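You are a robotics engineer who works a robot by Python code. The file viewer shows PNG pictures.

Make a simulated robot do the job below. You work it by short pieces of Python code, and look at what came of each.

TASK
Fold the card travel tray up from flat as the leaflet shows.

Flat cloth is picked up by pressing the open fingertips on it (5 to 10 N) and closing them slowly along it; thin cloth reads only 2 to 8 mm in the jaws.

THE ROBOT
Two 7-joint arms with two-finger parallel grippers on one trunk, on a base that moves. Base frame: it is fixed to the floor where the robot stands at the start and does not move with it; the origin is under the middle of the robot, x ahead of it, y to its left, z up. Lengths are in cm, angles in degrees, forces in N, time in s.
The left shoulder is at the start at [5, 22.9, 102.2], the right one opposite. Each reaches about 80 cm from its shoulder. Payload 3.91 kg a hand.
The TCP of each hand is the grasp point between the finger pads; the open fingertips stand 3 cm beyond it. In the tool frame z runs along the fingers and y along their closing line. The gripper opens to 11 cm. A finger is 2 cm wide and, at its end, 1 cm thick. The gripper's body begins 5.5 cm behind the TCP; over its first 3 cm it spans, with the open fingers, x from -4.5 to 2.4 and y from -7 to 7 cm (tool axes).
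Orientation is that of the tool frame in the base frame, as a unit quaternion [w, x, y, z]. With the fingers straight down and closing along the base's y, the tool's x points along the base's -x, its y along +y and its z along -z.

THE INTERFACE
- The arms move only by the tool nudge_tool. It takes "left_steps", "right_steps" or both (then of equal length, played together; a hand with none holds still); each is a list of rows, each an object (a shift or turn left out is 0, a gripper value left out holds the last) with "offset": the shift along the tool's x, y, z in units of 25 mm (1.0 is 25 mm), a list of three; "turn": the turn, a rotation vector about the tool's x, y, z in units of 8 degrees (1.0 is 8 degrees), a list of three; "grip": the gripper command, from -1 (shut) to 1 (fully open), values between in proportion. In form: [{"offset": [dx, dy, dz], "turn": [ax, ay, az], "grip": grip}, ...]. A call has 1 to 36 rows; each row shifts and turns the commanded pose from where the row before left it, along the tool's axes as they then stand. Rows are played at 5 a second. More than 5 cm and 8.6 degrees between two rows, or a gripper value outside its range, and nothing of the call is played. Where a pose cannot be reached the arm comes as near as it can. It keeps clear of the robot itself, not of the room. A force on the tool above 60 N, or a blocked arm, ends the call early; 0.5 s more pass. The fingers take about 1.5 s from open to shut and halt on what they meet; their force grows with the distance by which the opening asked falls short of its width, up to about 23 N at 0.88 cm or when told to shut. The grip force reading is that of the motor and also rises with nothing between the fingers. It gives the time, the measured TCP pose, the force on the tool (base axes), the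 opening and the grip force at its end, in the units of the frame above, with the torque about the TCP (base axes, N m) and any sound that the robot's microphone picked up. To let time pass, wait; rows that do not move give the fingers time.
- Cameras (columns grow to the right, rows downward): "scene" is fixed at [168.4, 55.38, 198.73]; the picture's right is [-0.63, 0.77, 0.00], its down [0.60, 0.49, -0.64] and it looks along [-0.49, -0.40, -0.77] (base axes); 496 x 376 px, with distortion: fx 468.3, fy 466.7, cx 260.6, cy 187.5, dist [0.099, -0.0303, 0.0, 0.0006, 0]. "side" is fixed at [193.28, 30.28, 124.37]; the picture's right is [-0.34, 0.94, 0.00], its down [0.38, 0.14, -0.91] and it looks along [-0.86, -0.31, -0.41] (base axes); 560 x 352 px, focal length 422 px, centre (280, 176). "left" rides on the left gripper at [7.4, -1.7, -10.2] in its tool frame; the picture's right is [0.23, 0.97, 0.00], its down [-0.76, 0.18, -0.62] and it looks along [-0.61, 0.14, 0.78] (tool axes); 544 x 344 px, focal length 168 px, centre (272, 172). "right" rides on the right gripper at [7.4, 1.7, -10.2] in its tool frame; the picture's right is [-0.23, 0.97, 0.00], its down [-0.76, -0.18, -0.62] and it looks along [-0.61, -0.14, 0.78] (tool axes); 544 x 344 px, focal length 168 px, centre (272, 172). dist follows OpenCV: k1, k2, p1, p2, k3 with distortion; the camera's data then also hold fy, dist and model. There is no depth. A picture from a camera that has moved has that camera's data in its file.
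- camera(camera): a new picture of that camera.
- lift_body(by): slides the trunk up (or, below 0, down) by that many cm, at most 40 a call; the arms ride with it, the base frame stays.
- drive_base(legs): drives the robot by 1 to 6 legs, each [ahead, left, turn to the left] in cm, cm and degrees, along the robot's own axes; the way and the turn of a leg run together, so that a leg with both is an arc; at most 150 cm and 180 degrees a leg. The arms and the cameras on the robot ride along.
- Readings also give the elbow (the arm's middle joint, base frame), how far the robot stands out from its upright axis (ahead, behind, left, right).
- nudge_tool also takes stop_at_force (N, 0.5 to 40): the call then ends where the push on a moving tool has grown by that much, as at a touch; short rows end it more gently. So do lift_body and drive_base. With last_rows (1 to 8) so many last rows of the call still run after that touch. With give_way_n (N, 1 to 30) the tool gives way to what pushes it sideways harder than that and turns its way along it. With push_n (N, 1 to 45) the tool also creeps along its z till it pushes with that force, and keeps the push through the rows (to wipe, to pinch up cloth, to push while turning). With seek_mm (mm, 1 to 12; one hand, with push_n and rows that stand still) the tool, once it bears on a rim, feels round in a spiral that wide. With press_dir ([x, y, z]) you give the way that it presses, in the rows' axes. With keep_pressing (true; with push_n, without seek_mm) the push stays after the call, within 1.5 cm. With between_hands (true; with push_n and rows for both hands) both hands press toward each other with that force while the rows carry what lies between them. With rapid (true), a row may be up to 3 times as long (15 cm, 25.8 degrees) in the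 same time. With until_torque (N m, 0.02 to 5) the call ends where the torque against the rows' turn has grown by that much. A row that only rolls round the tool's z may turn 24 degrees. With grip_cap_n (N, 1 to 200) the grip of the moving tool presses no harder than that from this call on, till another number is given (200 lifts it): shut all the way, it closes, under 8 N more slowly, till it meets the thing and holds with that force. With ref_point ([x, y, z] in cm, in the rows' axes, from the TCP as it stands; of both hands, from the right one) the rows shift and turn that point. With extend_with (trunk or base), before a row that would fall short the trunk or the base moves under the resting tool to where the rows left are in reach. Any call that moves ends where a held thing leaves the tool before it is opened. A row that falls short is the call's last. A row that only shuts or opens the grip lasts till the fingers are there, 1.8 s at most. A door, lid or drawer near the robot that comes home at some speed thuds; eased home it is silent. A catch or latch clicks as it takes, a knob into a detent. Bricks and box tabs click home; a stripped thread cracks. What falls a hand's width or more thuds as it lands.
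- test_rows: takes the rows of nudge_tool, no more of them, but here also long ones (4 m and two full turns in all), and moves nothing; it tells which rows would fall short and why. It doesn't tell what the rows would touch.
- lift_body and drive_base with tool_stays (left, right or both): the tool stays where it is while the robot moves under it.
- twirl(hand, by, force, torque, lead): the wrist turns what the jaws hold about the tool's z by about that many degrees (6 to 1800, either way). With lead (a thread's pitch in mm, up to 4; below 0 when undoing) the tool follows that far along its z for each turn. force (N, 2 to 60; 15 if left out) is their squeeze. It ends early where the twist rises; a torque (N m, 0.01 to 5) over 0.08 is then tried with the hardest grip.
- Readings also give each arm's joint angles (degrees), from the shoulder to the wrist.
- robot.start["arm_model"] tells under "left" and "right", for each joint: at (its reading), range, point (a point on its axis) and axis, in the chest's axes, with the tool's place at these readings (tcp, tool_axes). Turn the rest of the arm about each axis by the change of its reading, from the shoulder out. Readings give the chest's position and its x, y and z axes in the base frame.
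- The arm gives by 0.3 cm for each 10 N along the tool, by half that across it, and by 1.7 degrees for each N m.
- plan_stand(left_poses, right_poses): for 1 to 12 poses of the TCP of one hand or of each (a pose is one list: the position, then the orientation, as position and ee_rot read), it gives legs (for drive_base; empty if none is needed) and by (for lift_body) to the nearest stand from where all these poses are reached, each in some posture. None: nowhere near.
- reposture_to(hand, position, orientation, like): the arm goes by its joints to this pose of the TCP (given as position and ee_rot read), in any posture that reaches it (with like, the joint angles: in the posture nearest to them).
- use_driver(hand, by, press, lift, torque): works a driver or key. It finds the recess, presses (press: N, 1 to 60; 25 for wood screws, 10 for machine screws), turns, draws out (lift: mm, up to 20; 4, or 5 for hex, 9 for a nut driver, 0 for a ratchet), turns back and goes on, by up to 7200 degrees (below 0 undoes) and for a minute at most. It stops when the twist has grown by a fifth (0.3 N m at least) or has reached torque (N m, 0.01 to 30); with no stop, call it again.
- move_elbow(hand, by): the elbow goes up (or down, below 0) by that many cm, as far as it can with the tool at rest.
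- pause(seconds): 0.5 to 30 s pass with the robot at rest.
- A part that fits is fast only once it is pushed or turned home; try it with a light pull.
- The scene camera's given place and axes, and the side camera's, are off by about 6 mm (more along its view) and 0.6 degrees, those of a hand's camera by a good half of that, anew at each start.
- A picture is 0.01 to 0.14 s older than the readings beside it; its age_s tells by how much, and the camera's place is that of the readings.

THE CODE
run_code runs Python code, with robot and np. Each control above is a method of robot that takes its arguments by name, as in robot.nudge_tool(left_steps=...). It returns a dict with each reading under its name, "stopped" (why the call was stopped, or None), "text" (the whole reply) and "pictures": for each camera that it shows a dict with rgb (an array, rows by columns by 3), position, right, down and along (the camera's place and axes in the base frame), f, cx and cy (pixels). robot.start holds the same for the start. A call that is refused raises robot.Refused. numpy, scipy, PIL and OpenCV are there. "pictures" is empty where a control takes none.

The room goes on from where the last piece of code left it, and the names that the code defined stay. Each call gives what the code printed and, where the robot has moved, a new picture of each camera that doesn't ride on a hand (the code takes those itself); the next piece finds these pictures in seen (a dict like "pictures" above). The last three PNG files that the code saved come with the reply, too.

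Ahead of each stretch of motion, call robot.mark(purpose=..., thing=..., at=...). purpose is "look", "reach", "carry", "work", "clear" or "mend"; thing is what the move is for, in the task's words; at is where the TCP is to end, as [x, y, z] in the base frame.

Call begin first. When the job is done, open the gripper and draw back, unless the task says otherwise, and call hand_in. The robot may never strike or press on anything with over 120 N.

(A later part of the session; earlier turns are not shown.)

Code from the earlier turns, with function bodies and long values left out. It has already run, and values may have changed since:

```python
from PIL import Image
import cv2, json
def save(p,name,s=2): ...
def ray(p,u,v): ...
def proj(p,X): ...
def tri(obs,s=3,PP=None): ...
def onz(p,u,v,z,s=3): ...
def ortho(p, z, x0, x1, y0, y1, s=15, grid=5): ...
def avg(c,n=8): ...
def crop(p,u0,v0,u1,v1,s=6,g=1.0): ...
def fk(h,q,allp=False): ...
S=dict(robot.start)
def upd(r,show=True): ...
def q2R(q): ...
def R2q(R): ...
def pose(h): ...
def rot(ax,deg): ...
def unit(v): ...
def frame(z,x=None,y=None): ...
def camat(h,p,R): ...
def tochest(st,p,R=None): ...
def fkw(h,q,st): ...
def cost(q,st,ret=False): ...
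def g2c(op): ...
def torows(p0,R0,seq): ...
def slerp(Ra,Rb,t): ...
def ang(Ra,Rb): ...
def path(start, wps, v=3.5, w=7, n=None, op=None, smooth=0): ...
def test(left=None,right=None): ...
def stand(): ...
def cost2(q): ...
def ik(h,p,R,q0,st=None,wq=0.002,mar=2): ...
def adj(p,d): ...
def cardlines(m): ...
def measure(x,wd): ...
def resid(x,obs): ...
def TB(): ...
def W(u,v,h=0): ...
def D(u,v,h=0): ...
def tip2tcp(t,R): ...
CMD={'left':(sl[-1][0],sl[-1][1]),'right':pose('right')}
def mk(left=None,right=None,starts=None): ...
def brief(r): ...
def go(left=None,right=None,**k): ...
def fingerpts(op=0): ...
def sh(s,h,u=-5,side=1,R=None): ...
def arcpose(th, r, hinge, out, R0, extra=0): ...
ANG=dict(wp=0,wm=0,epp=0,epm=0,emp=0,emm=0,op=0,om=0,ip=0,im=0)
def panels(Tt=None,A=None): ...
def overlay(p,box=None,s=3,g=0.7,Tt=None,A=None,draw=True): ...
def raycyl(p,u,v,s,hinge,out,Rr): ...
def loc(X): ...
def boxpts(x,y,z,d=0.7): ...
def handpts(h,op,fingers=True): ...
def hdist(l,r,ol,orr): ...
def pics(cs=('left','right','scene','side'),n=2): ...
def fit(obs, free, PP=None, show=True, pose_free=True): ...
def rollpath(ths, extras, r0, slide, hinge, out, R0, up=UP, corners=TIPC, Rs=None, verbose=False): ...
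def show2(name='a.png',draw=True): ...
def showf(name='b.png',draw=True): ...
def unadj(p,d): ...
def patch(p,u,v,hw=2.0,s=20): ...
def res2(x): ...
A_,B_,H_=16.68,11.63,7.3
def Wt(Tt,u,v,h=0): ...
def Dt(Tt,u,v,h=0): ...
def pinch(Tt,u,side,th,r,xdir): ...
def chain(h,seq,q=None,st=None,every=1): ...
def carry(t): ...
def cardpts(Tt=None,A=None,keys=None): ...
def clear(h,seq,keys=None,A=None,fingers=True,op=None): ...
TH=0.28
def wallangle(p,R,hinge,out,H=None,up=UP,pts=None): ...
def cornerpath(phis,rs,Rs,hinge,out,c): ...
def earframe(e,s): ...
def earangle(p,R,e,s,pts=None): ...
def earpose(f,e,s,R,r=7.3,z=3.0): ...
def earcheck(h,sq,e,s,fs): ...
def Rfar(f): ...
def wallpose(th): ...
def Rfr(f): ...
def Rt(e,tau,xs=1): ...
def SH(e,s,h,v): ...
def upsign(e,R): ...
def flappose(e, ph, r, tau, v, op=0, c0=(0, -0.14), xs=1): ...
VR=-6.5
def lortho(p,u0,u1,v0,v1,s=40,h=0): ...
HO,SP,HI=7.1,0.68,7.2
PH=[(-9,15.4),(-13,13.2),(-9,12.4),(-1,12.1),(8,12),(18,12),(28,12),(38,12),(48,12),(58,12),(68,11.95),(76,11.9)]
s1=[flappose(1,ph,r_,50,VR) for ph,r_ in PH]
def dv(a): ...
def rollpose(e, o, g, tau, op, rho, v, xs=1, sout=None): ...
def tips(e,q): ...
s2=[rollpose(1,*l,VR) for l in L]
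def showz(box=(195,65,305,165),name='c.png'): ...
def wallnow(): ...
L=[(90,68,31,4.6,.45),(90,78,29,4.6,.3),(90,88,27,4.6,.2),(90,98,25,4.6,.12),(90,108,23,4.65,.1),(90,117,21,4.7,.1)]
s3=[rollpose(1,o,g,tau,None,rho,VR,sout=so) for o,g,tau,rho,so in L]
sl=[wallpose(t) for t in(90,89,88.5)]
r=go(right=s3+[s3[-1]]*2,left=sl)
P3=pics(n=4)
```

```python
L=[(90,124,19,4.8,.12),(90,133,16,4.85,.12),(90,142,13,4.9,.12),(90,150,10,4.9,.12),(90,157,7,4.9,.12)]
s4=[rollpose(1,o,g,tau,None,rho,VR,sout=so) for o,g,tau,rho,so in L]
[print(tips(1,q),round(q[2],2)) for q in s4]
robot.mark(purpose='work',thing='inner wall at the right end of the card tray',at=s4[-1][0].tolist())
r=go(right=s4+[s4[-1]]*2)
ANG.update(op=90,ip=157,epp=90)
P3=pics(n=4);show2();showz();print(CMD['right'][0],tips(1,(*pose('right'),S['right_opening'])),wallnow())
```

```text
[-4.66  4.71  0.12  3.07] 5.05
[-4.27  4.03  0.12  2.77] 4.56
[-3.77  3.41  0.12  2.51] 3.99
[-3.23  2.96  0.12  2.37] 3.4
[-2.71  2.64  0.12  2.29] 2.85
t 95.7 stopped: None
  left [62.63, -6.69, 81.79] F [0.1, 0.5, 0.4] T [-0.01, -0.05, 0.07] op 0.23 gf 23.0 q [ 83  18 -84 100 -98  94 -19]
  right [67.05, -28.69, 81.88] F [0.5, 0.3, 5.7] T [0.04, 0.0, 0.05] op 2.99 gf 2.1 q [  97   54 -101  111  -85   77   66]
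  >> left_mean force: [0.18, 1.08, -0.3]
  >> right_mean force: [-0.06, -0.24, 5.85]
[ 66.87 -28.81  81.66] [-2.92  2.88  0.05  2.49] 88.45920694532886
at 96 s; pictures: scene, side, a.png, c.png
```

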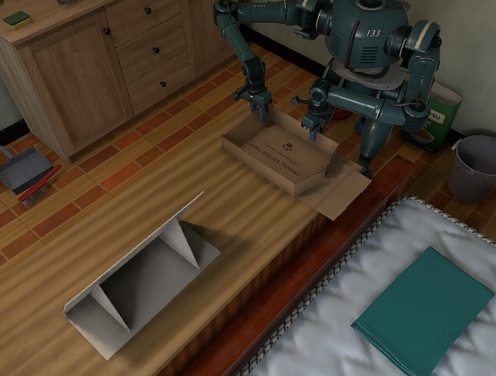

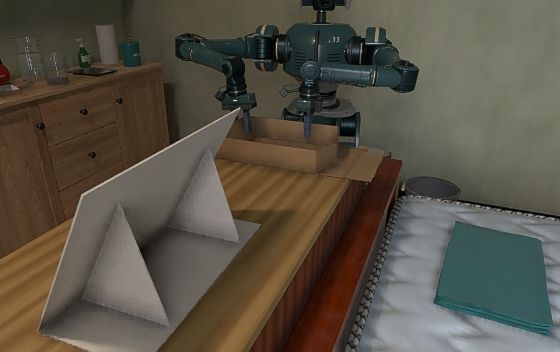

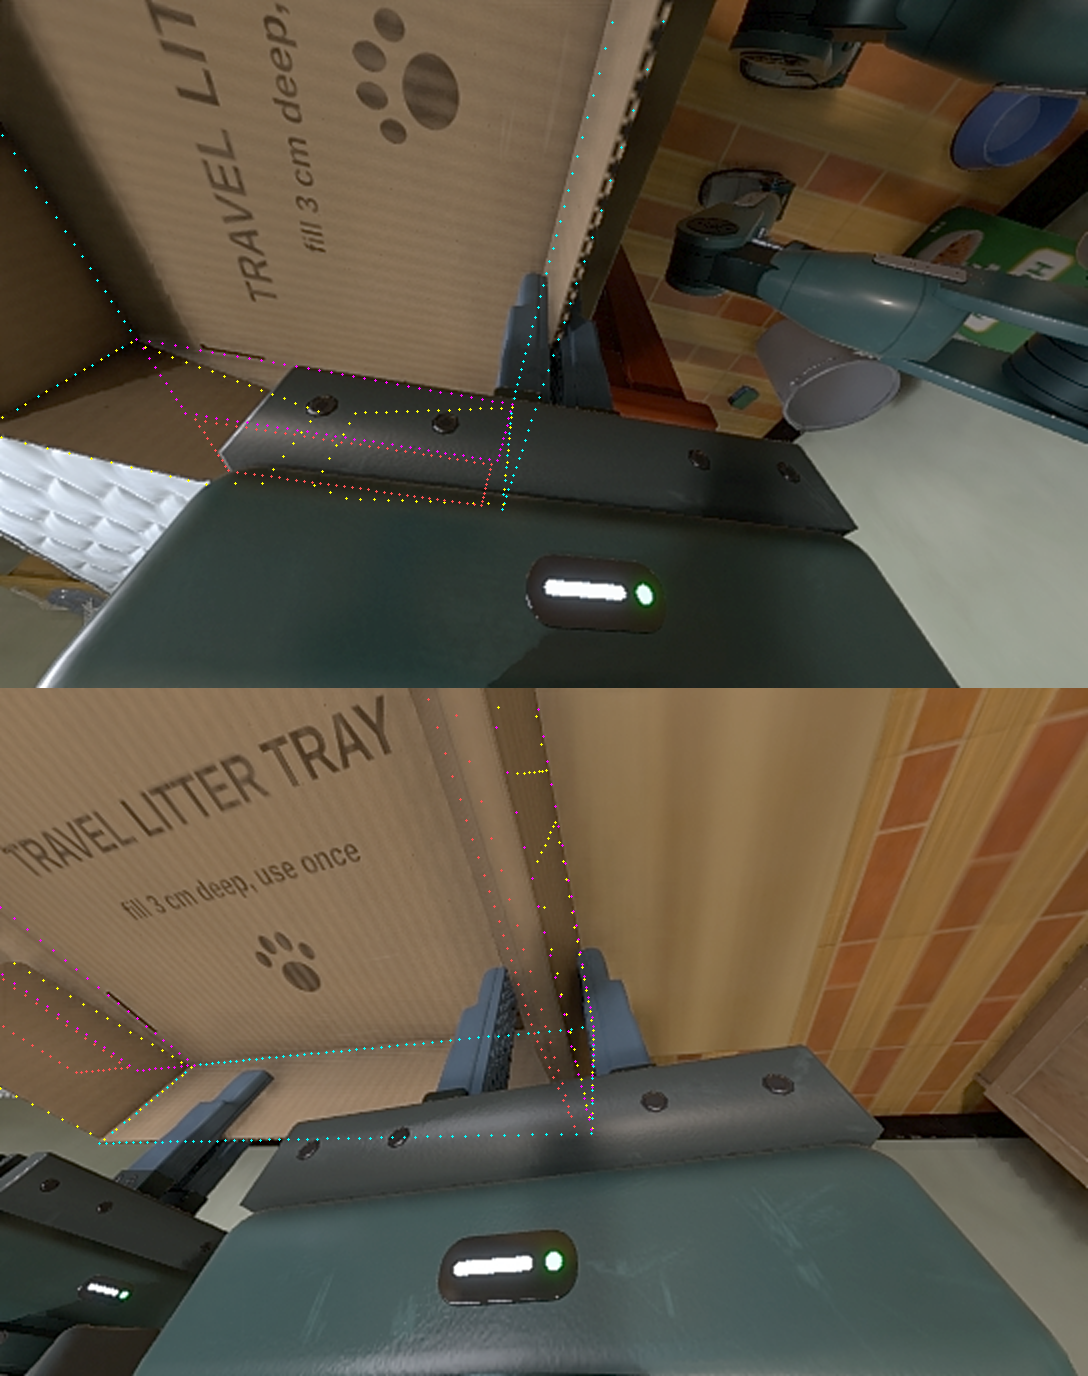

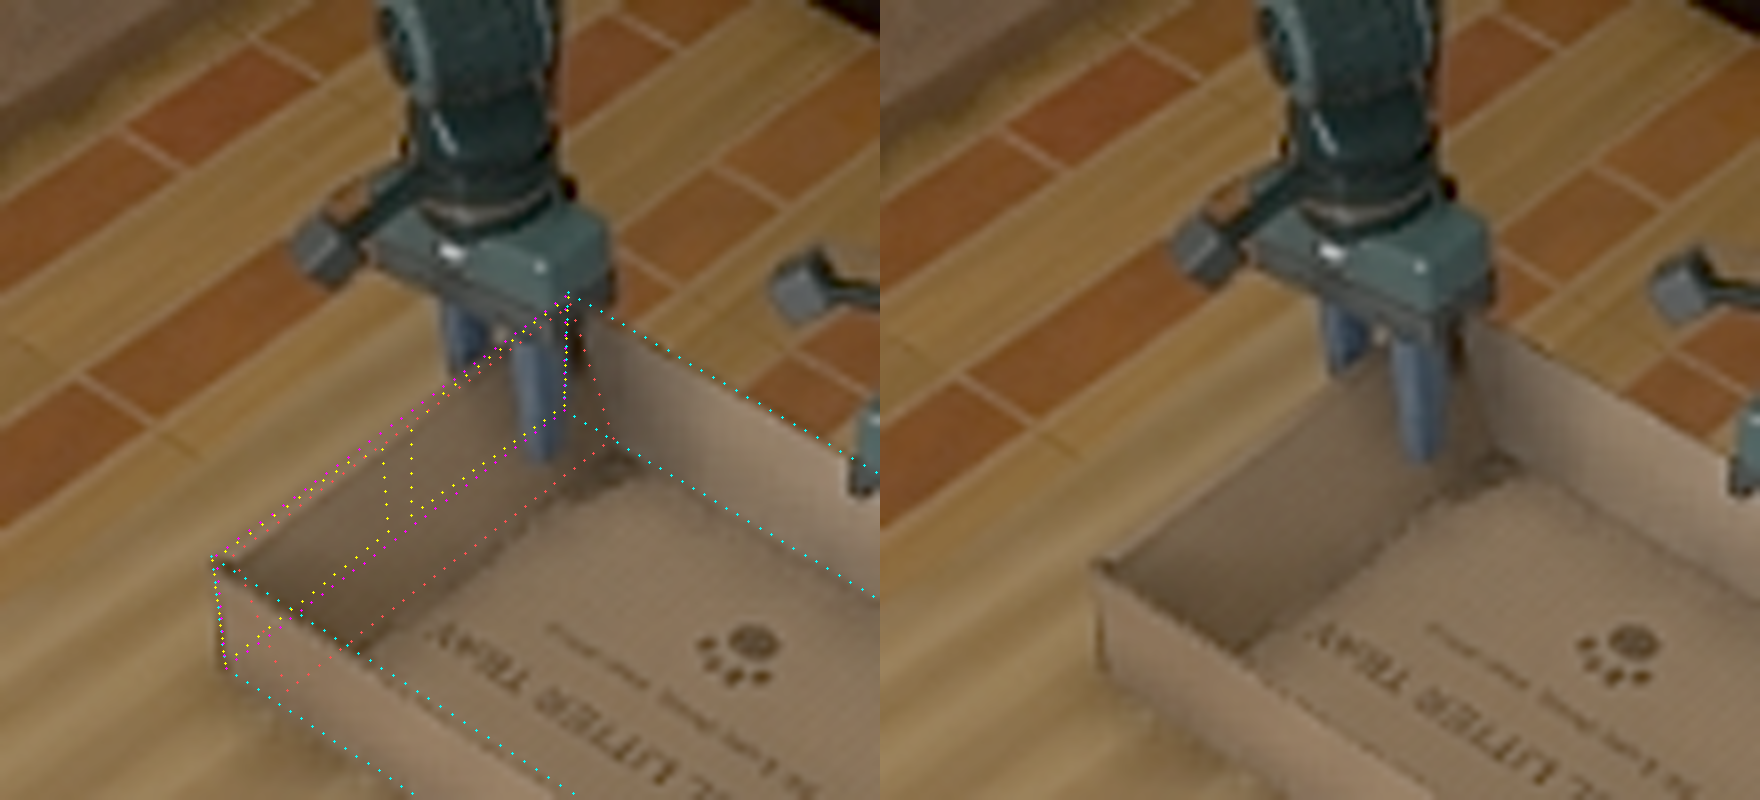

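```python
def clamp(e,tau,op,h,v,sout=0.08,cmd=None,xs=1):
    yu=dv(180-tau);mid=np.array([sout,h])+yu*op/2;R=Rt(e,tau,xs);return (SH(e,mid[0],mid[1],v)-3*R[:,2],R,op if cmd is None else cmd)
s5=[clamp(1,5,2.4,2.3,VR),clamp(1,3,1.9,2.35,VR),clamp(1,1.5,1.45,2.4,VR,cmd=1.35),clamp(1,0,1.1,2.4,VR,cmd=0.8),clamp(1,0,0.95,2.4,VR,cmd=0.0)]
robot.mark(purpose='work',thing='tabs at the right end of the card tray',at=s5[-1][0].tolist())
r=go(right=s5+[s5[-1]]*3)
ANG.update(op=90,ip=180)
P3=pics(n=4);show2();showz();print(CMD['right'][0],tips(1,(*pose('right'),S['right_opening'])),wallnow())
```

```text
t 97.5 stopped: None
  left [62.47, -6.83, 81.81] F [0.5, -5.4, 0.1] T [0.03, -0.07, 0.07] op 0.23 gf 22.8 q [ 83  18 -84 100 -98  94 -19]
  right [66.92, -28.92, 81.86] F [-1.4, 6.6, 5.5] T [0.6, 0.01, -0.04] op 2.38 gf 21.2 q [  98   51 -102  110  -87   82   68]
  >> left_mean force: [0.73, -5.4, 0.1]
  >> right_mean force: [-1.16, 6.77, 5.6]
[ 66.85 -29.34  81.62] [-2.08  2.67  0.3   2.61] 88.30080610199727
at 98 s; pictures: scene, side, a.png, c.png
```

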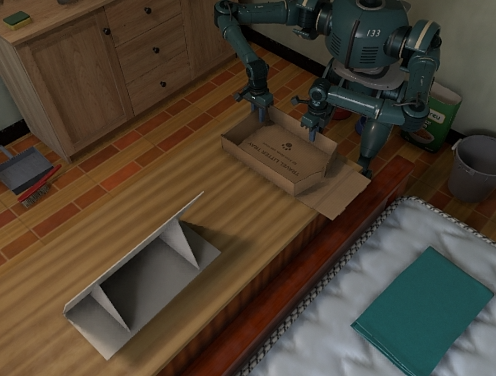

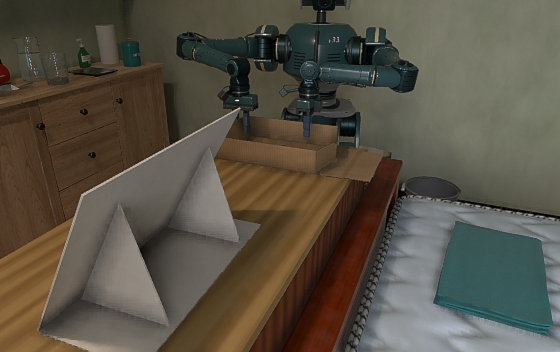

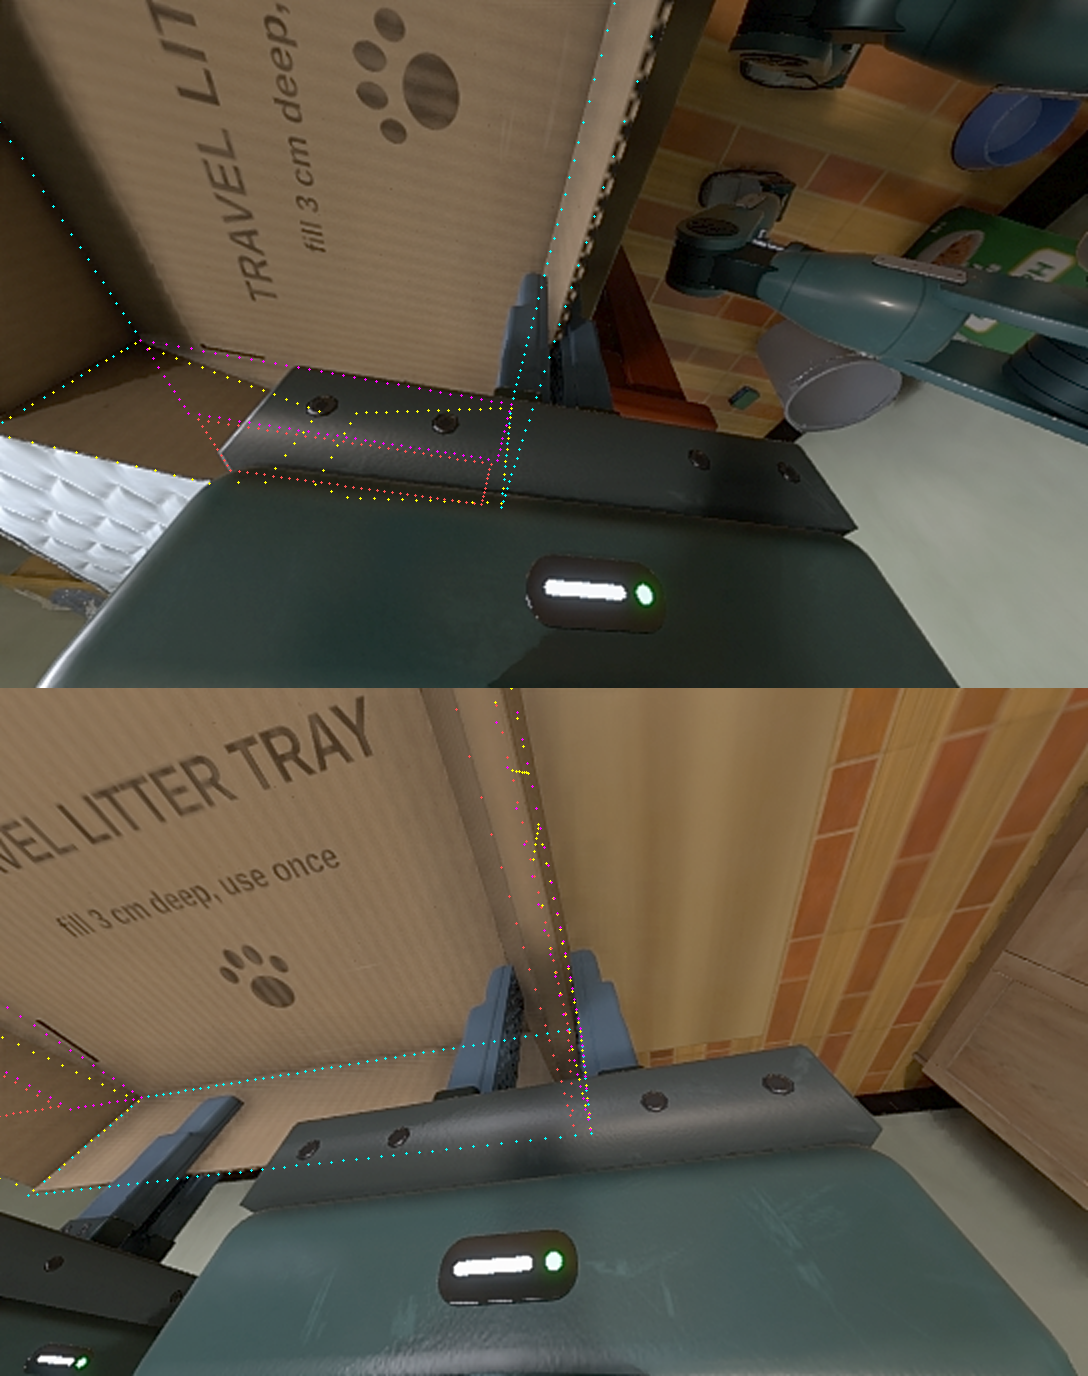

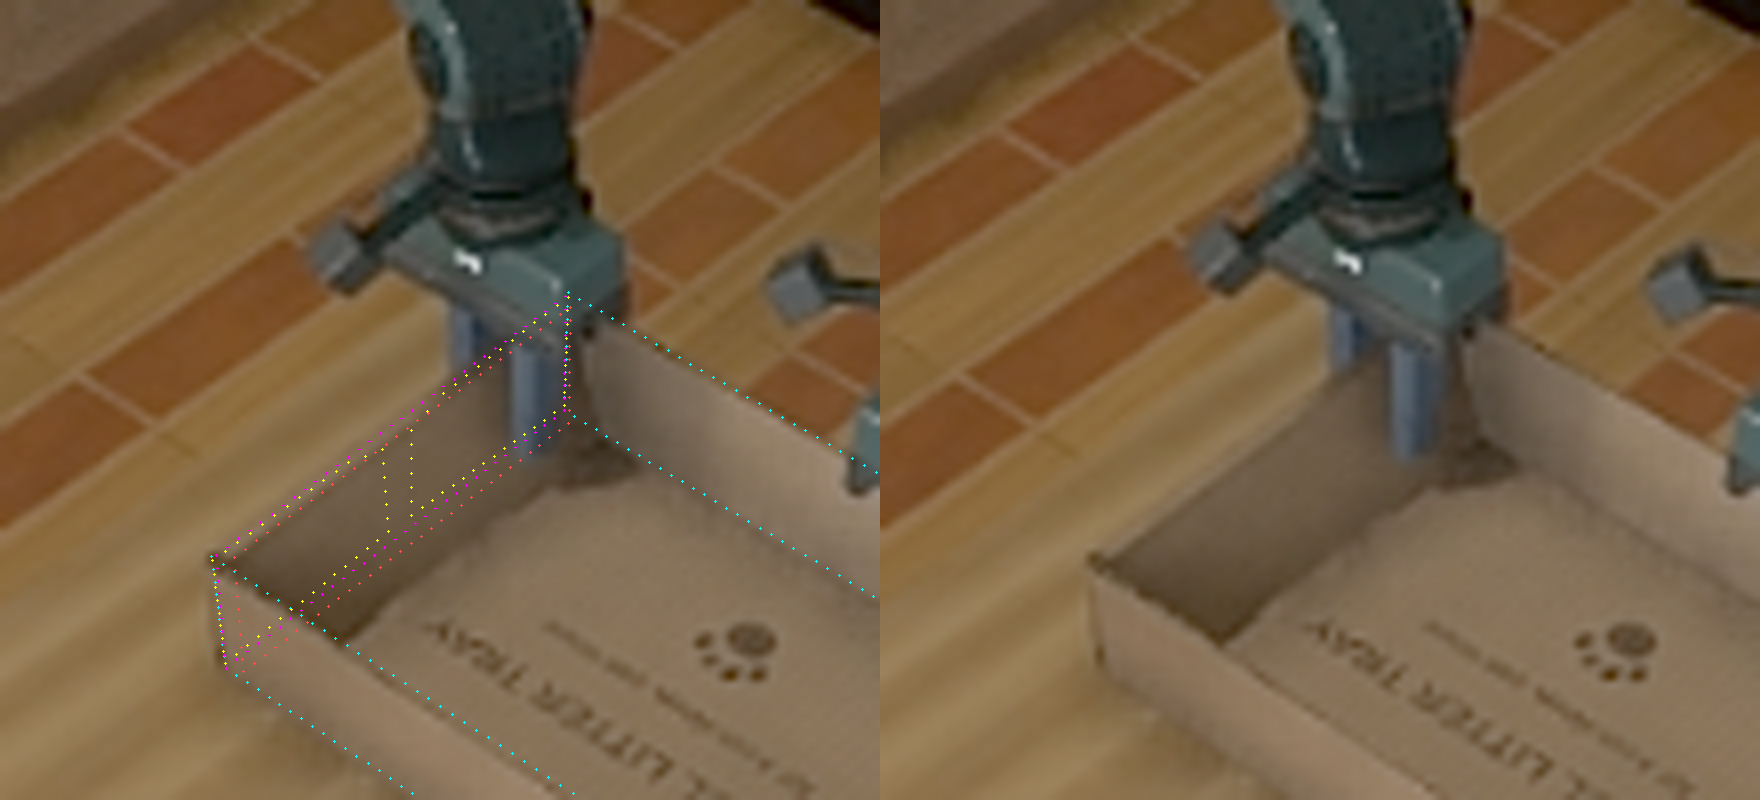

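```python
def midpose(e,tau,s,h,v,cmd,xs=1): R=Rt(e,tau,xs);return (SH(e,s,h,v)-3*R[:,2],R,cmd)
s6=[midpose(1,3,-0.45,2.65,VR,0),midpose(1,5.5,-0.45,2.85,VR,0),midpose(1,7.5,-0.45,3.0,VR,0)]
robot.mark(purpose='work',thing='tabs at the right end of the card tray',at=s6[-1][0].tolist())
r=go(right=s6+[s6[-1]]*2)
P3=pics(n=4);show2();showz();print(CMD['right'][0],tips(1,(*pose('right'),S['right_opening'])),wallnow())
```

```text
t 98.6 stopped: None
  left [62.5, -6.87, 81.85] F [1.0, -5.5, 0.2] T [0.06, -0.05, 0.02] op 0.23 gf 22.7 q [ 83  18 -84 100 -98  94 -19]
  right [66.88, -29.4, 81.96] F [-0.9, 5.8, 0.3] T [0.07, 0.03, -0.05] op 2.15 gf 20.5 q [  96   56 -100  111  -85   77   65]
  >> left_mean force: [0.92, -5.84, 0.03]
  >> right_mean force: [-1.09, 5.94, 0.09]
[ 66.84 -29.68  82.19] [-1.8   2.91  0.33  2.62] 88.46266775061393
at 99 s; pictures: scene, side, a.png, c.png
```

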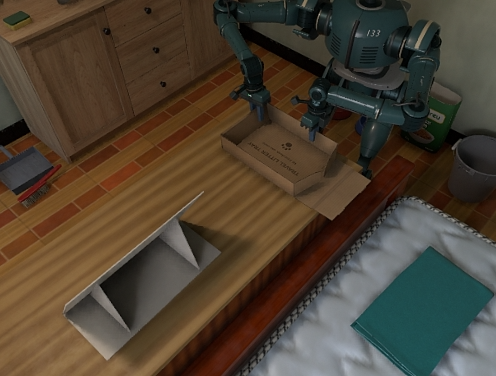

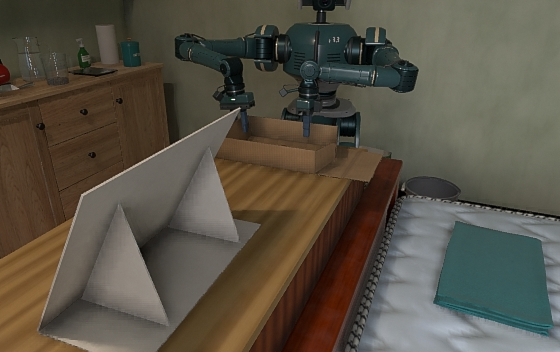

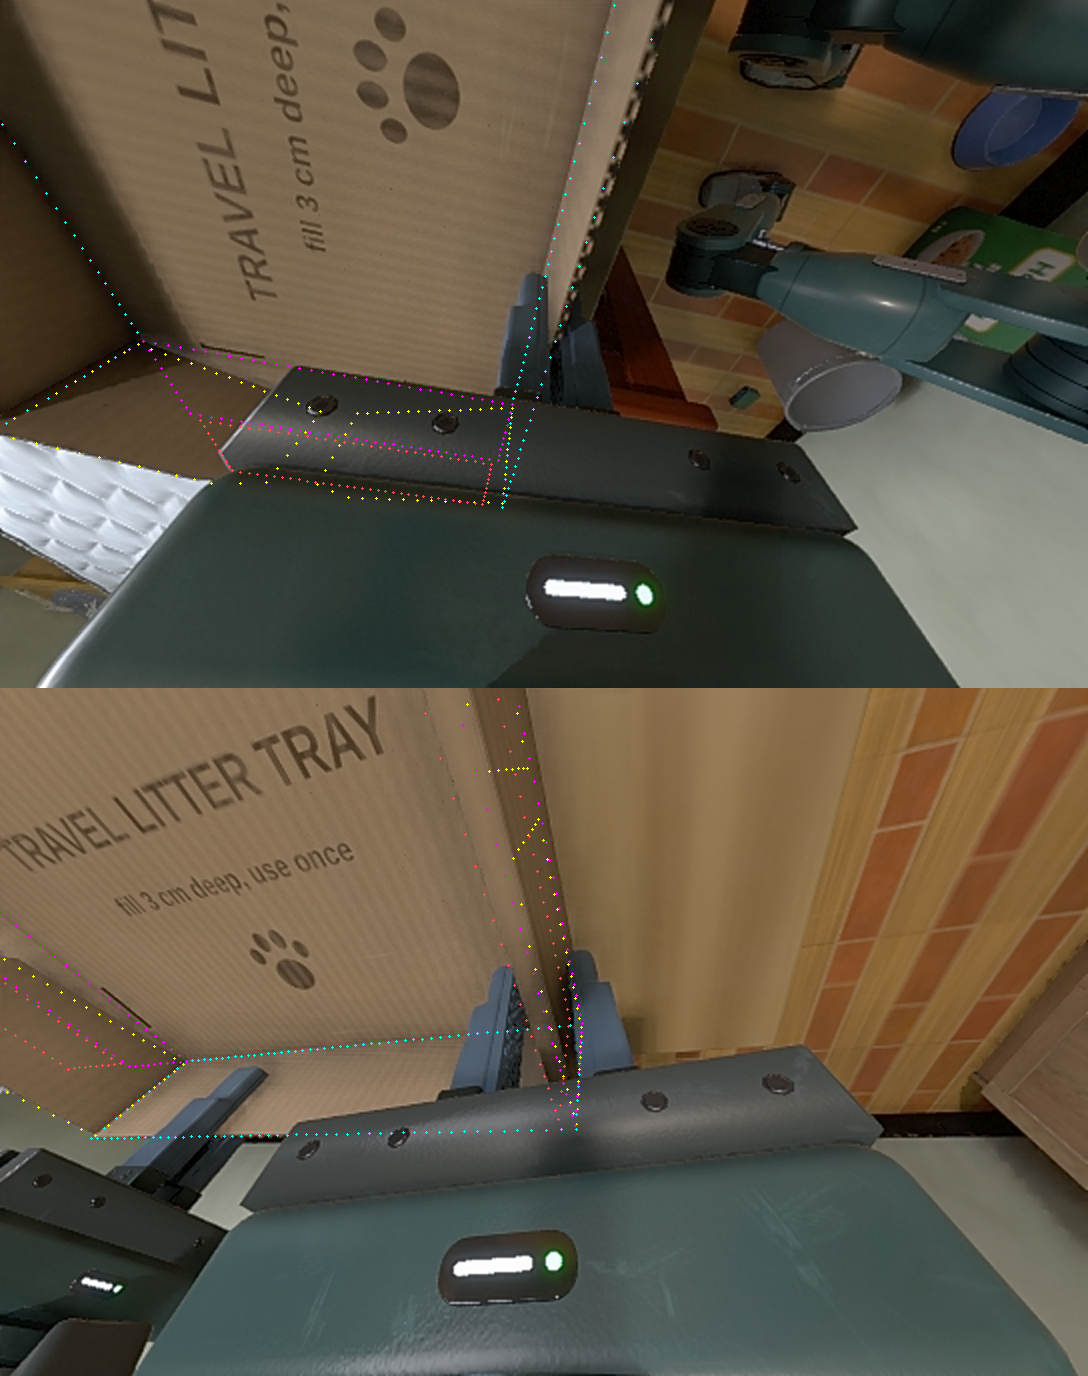

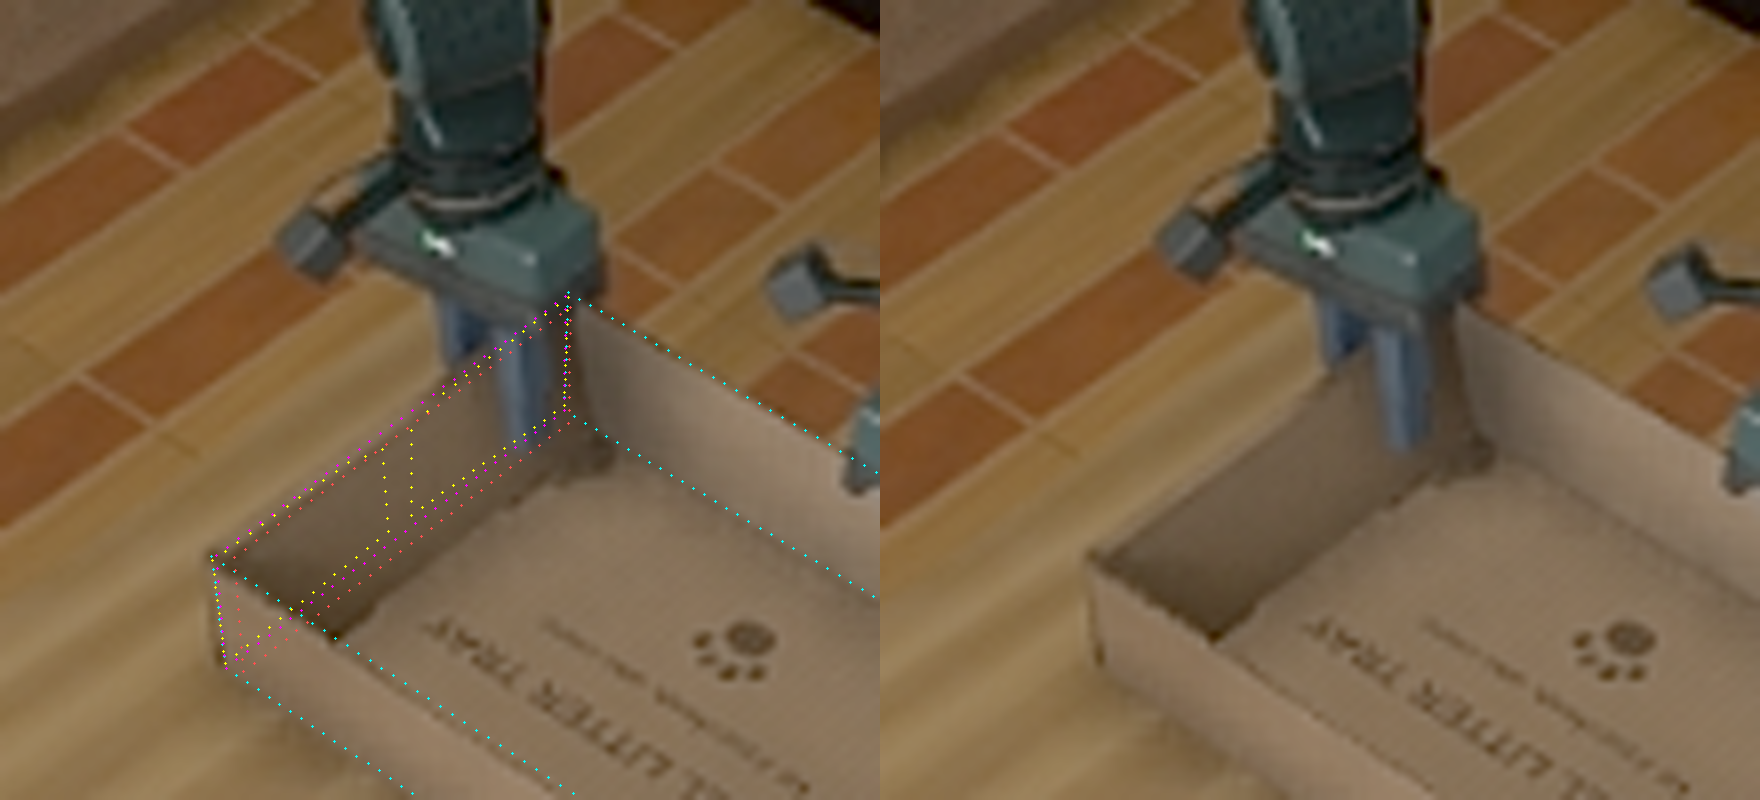

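```python
P3=pics(n=10)
def enh(p,box,s):
    u0,v0,u1,v1=box;a=p['rgb'][v0:v1,u0:u1].astype(float);lo,hi=np.percentile(a,0.5),np.percentile(a,99.8)
    return cv2.resize((np.clip((a-lo)/(hi-lo),0,1)**.8*255).astype(np.uint8),None,fx=s,fy=s,interpolation=cv2.INTER_LANCZOS4)
Image.fromarray(enh(P3['right'],(190,0,340,210),6)).save('a.png')
Image.fromarray(enh(P3['scene'],(212,90,290,160),14)).save('b.png')
Image.fromarray(enh(P3['side'],(215,100,275,160),16)).save('c.png')
print(r['text'])
```

```text
clock: 98.6
left_position: [62.5, -6.87, 81.85]
left_ee_rot: [0.01, -0.692, 0.722, -0.009]
left_ft_force: [1.0, -5.5, 0.2]
left_mean force: [0.92, -5.84, 0.03]
left_ft_torque: [0.06, -0.05, 0.02]
left_opening: 0.23
left_grasp_force: 22.7
left_joint angles: [82.7, 18.1, -83.9, 100.1, -97.7, 94.4, -19.2]
left_elbow: [51.66, 21.16, 98.49]
right_position: [66.88, -29.4, 81.96]
right_ee_rot: [-0.066, 0.998, -0.019, -0.001]
right_ft_force: [-0.9, 5.8, 0.3]
right_mean force: [-1.09, 5.94, 0.09]
right_ft_torque: [0.07, 0.03, -0.05]
right_opening: 2.15
right_grasp_force: 20.5
right_joint angles: [96.4, 55.8, -100.3, 111.3, -85.0, 77.4, 64.7]
right_elbow: [51.44, -57.57, 103.77]
right joints allow a turn about the tool's z of: [110.0, -230.0]
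trunk travel left (down, up): [-24.1, 26.2]
robot x, y, heading: [21.02, -14.03, 8.2]
stands out: [52.5, 29.5, 36.1, 54.0]
chest position: [21.34, -13.97, 102.12]
chest axes: [[0.9905, 0.1374, 0.0], [-0.1374, 0.9905, 0.0], [0.0, 0.0, 1.0]]
at 99 s; pictures: a.png, b.png, c.png
```

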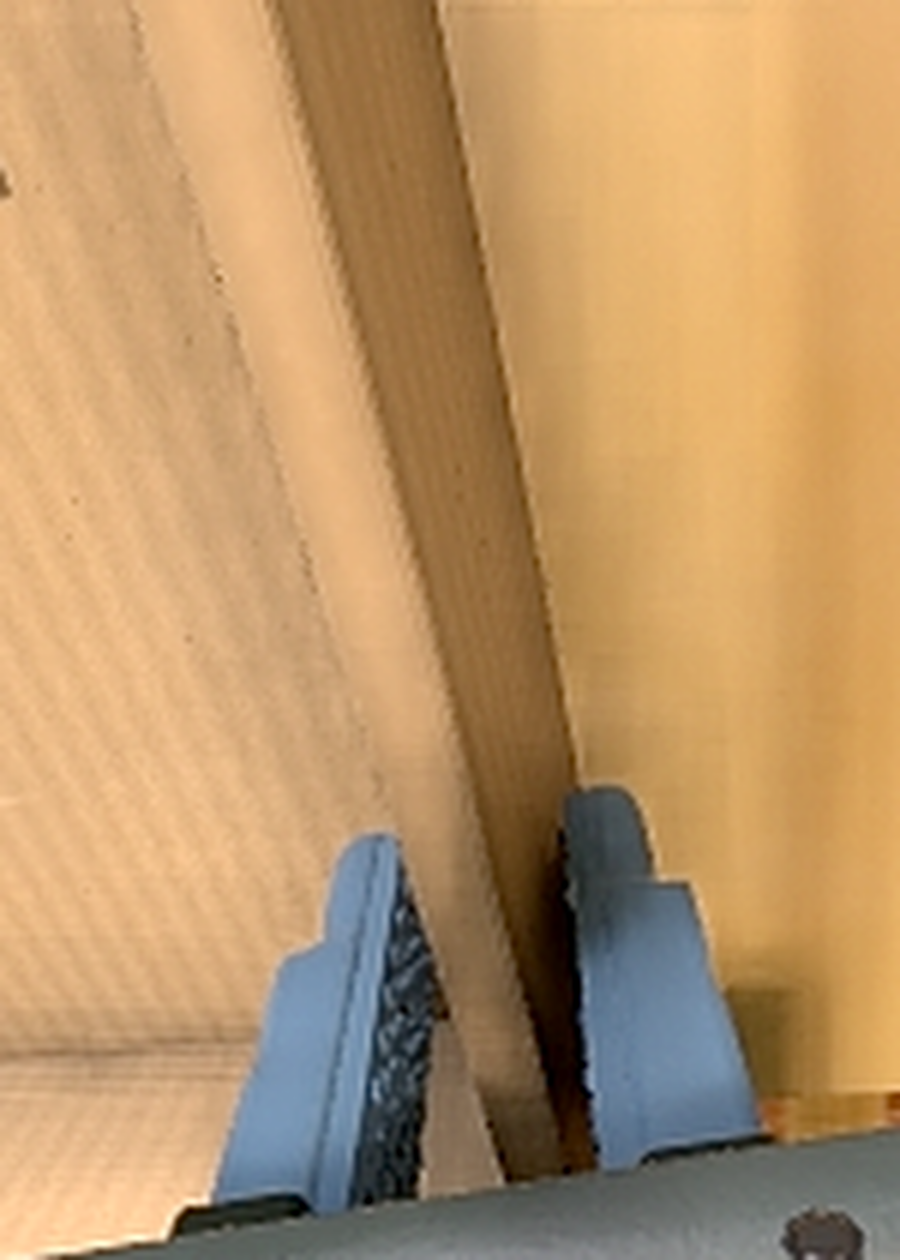

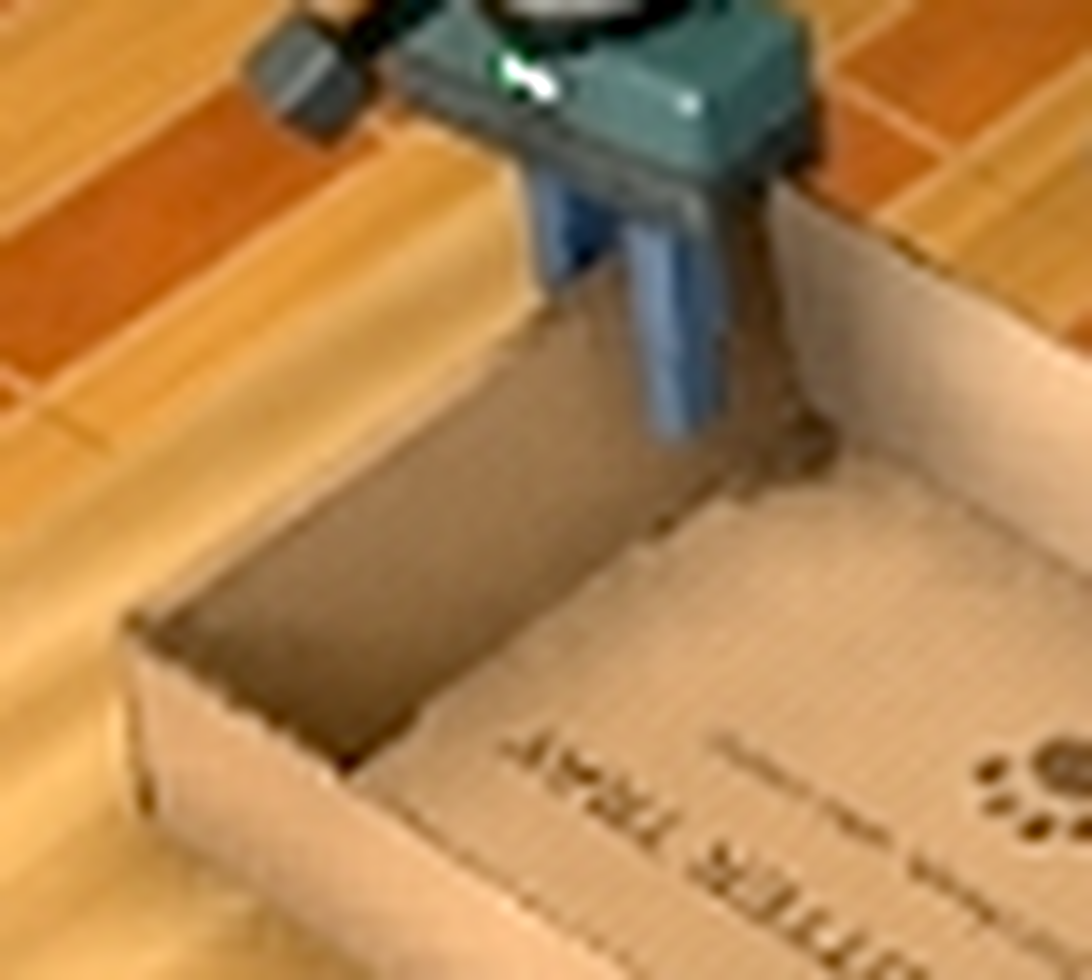

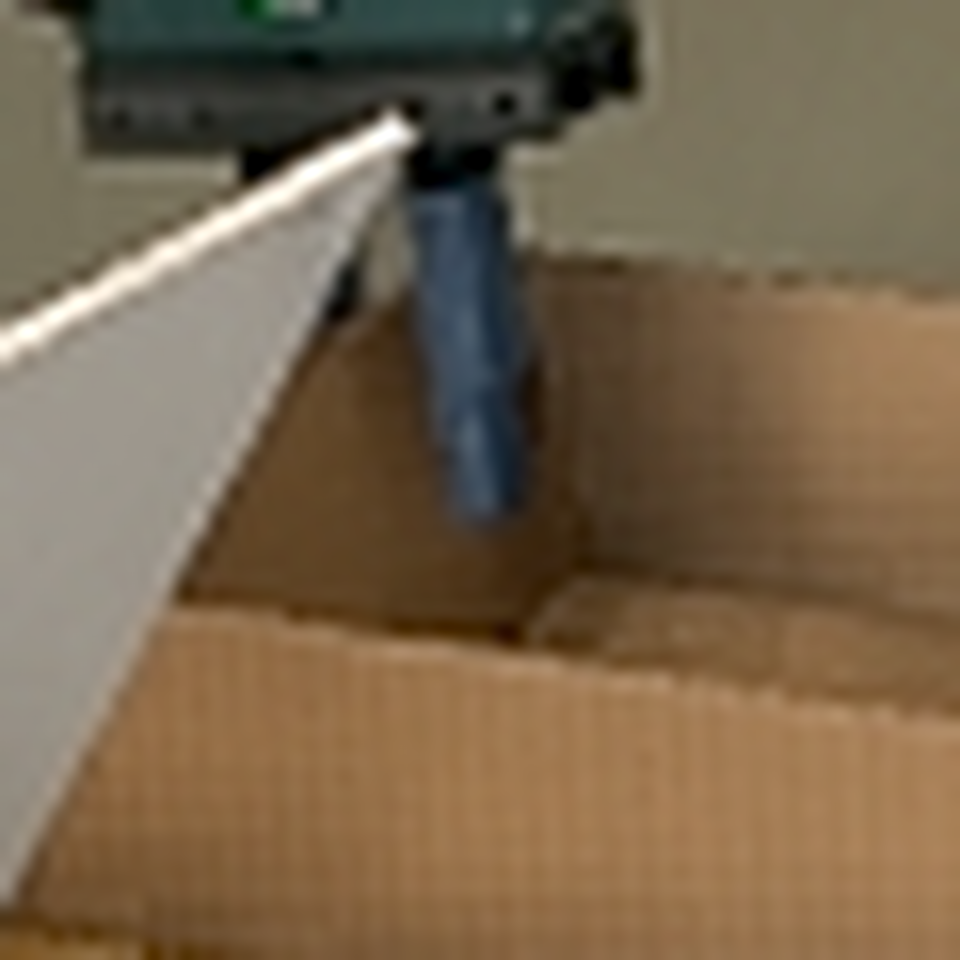

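```python
s7=[midpose(1,6,-0.9,2.8,VR,3.5),midpose(1,4,-1.35,2.6,VR,3.5),midpose(1,2,-1.4,1.7,VR,3.5),midpose(1,0,-1.35,0.9,VR,3.5),midpose(1,0,-1.25,0.65,VR,3.0),midpose(1,0,-1.1,0.65,VR,0),midpose(1,1,-0.9,0.7,VR,0)]
robot.mark(purpose='work',thing='tabs at the right end of the card tray',at=s7[-1][0].tolist())
r=go(right=s7+[s7[-1]])
print(CMD['right'][0],tips(1,(*pose('right'),S['right_opening'])))
```

```text
t 100.7 stopped: None
  left [62.58, -6.6, 81.72] F [-0.6, -1.7, 0.5] T [-0.06, -0.16, -0.01] op 0.23 gf 22.7 q [ 83  18 -84 100 -98  95 -19]
  right [66.86, -28.79, 80.1] F [-1.2, 2.4, 7.6] T [0.5, -0.02, -0.01] op 2.33 gf 22.8 q [  97   51 -104  110  -88   78   69]
[ 66.87 -28.89  79.92] [-2.2   0.92  0.13  0.85]
at 101 s; pictures: scene, side
```

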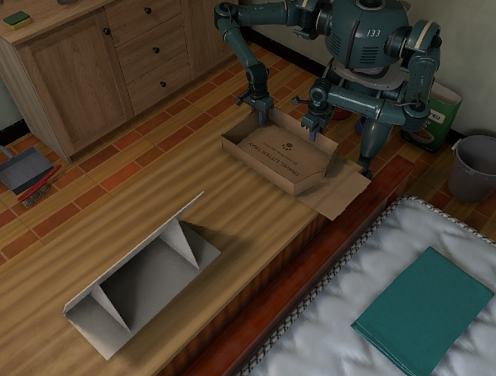

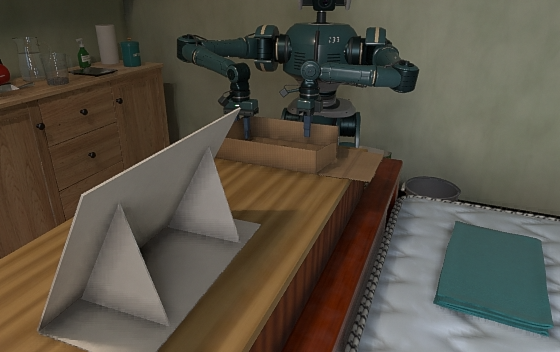

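```python
s8=[midpose(1,3.5,-0.6,1.05,VR,0),midpose(1,6,-0.35,1.35,VR,0),midpose(1,8,-0.2,1.6,VR,0)]
r=go(right=s8+[s8[-1]]*2)
print(CMD['right'][0],tips(1,(*pose('right'),S['right_opening'])))
P3=pics(n=6);Image.fromarray(enh(P3['right'],(190,0,340,210),5)).save('a.png');Image.fromarray(enh(P3['scene'],(212,90,290,160),12)).save('b.png')
```

```text
t 101.9 stopped: None
  left [62.6, -6.92, 81.97] F [0.2, -8.1, 2.9] T [0.25, -0.02, -0.02] op 0.23 gf 22.9 q [ 83  18 -84 100 -98  95 -19]
  right [66.82, -29.8, 80.31] F [-0.4, 8.6, -4.5] T [-1.28, -0.03, -0.17] op 1.43 gf 23.1 q [  97   55 -103  111  -87   76   66]
  >> left_mean force: [0.52, -9.24, 3.07]
  >> right_mean force: [-0.61, 9.1, -4.06]
[ 66.83 -29.95  80.79] [-0.95  1.18  0.48  1.03]
at 102 s; pictures: scene, side, a.png, b.png
```

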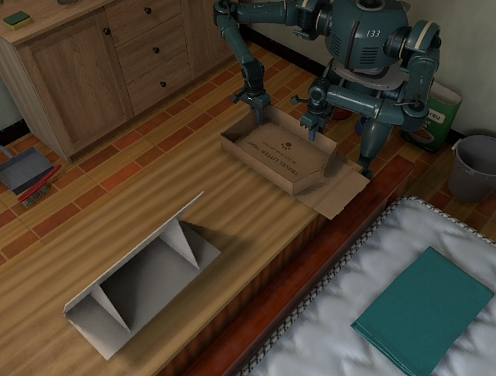

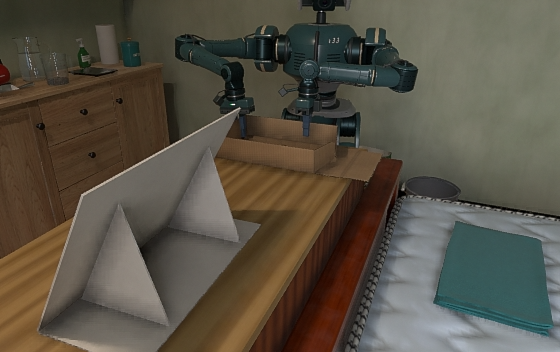

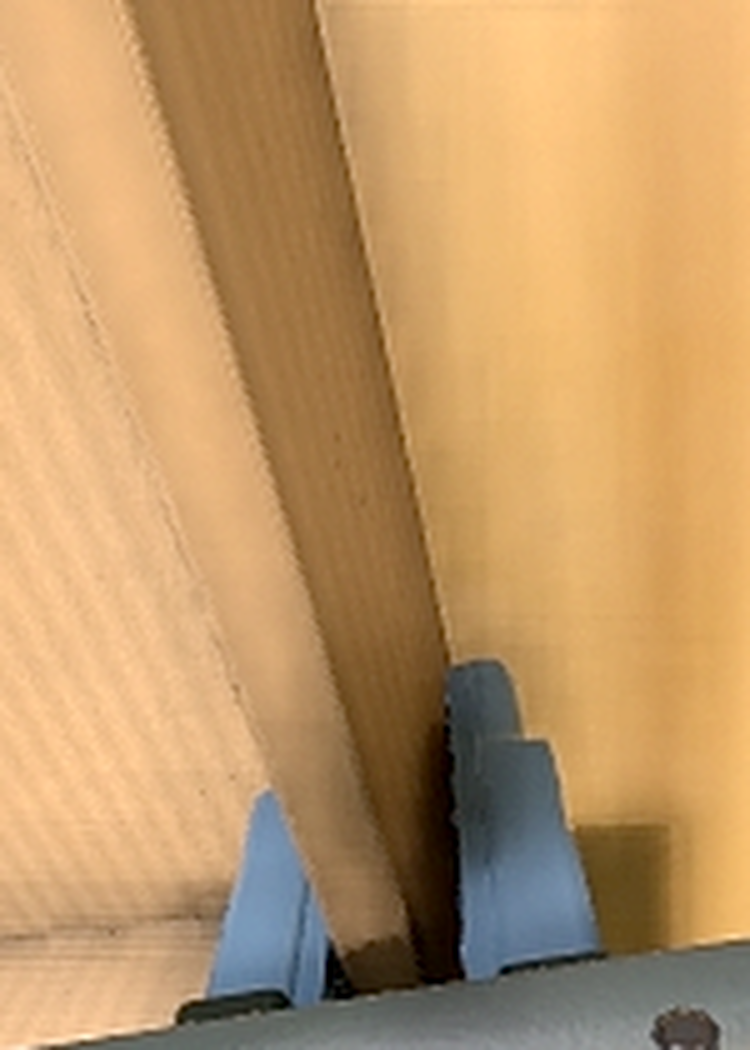

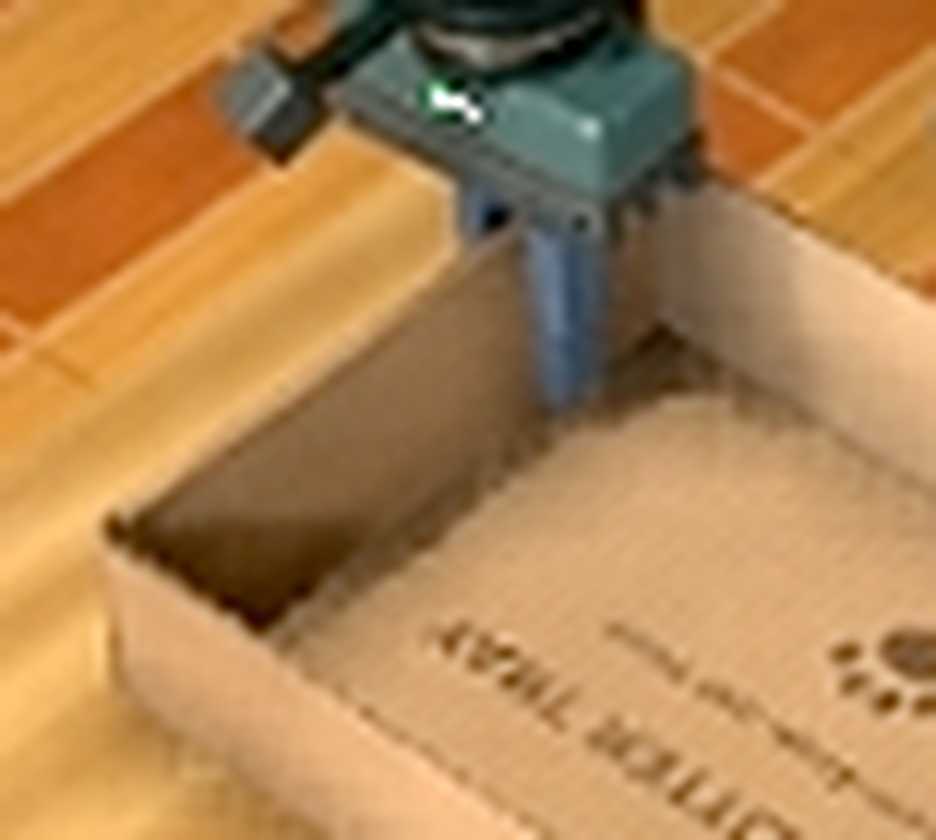

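```python
s9=[midpose(1,5.5,-0.15,1.6,VR,0),midpose(1,3.5,-0.1,1.55,VR,0),midpose(1,1.5,-0.1,1.45,VR,0),midpose(1,0,-0.1,1.3,VR,0)]
r=go(right=s9+[s9[-1]]*2)
print(CMD['right'][0],tips(1,(*pose('right'),S['right_opening'])))
P3=pics(n=6);Image.fromarray(enh(P3['right'],(190,0,340,210),5)).save('a.png');Image.fromarray(enh(P3['scene'],(212,90,290,160),12)).save('b.png')
print([k for k in r if k not in robot.start])
```

```text
t 103.3 stopped: None
  left [62.63, -6.77, 81.8] F [0.6, -3.8, -0.4] T [-0.08, -0.06, 0.01] op 0.23 gf 23.3 q [ 83  18 -84 100 -98  95 -19]
  right [66.86, -29.49, 80.27] F [-0.6, 3.0, 0.5] T [0.05, 0.14, -0.08] op 0.92 gf 22.6 q [  98   51 -104  110  -88   81   69]
  >> left_mean force: [0.6, -4.23, -0.1]
  >> right_mean force: [-0.23, 3.31, -0.08]
[ 66.84 -29.64  80.52] [-0.71  1.05  0.21  1.05]
['left_mean force', 'right_mean force', "right joints allow a turn about the tool's z of"]
at 103 s; pictures: scene, side, a.png, b.png
```

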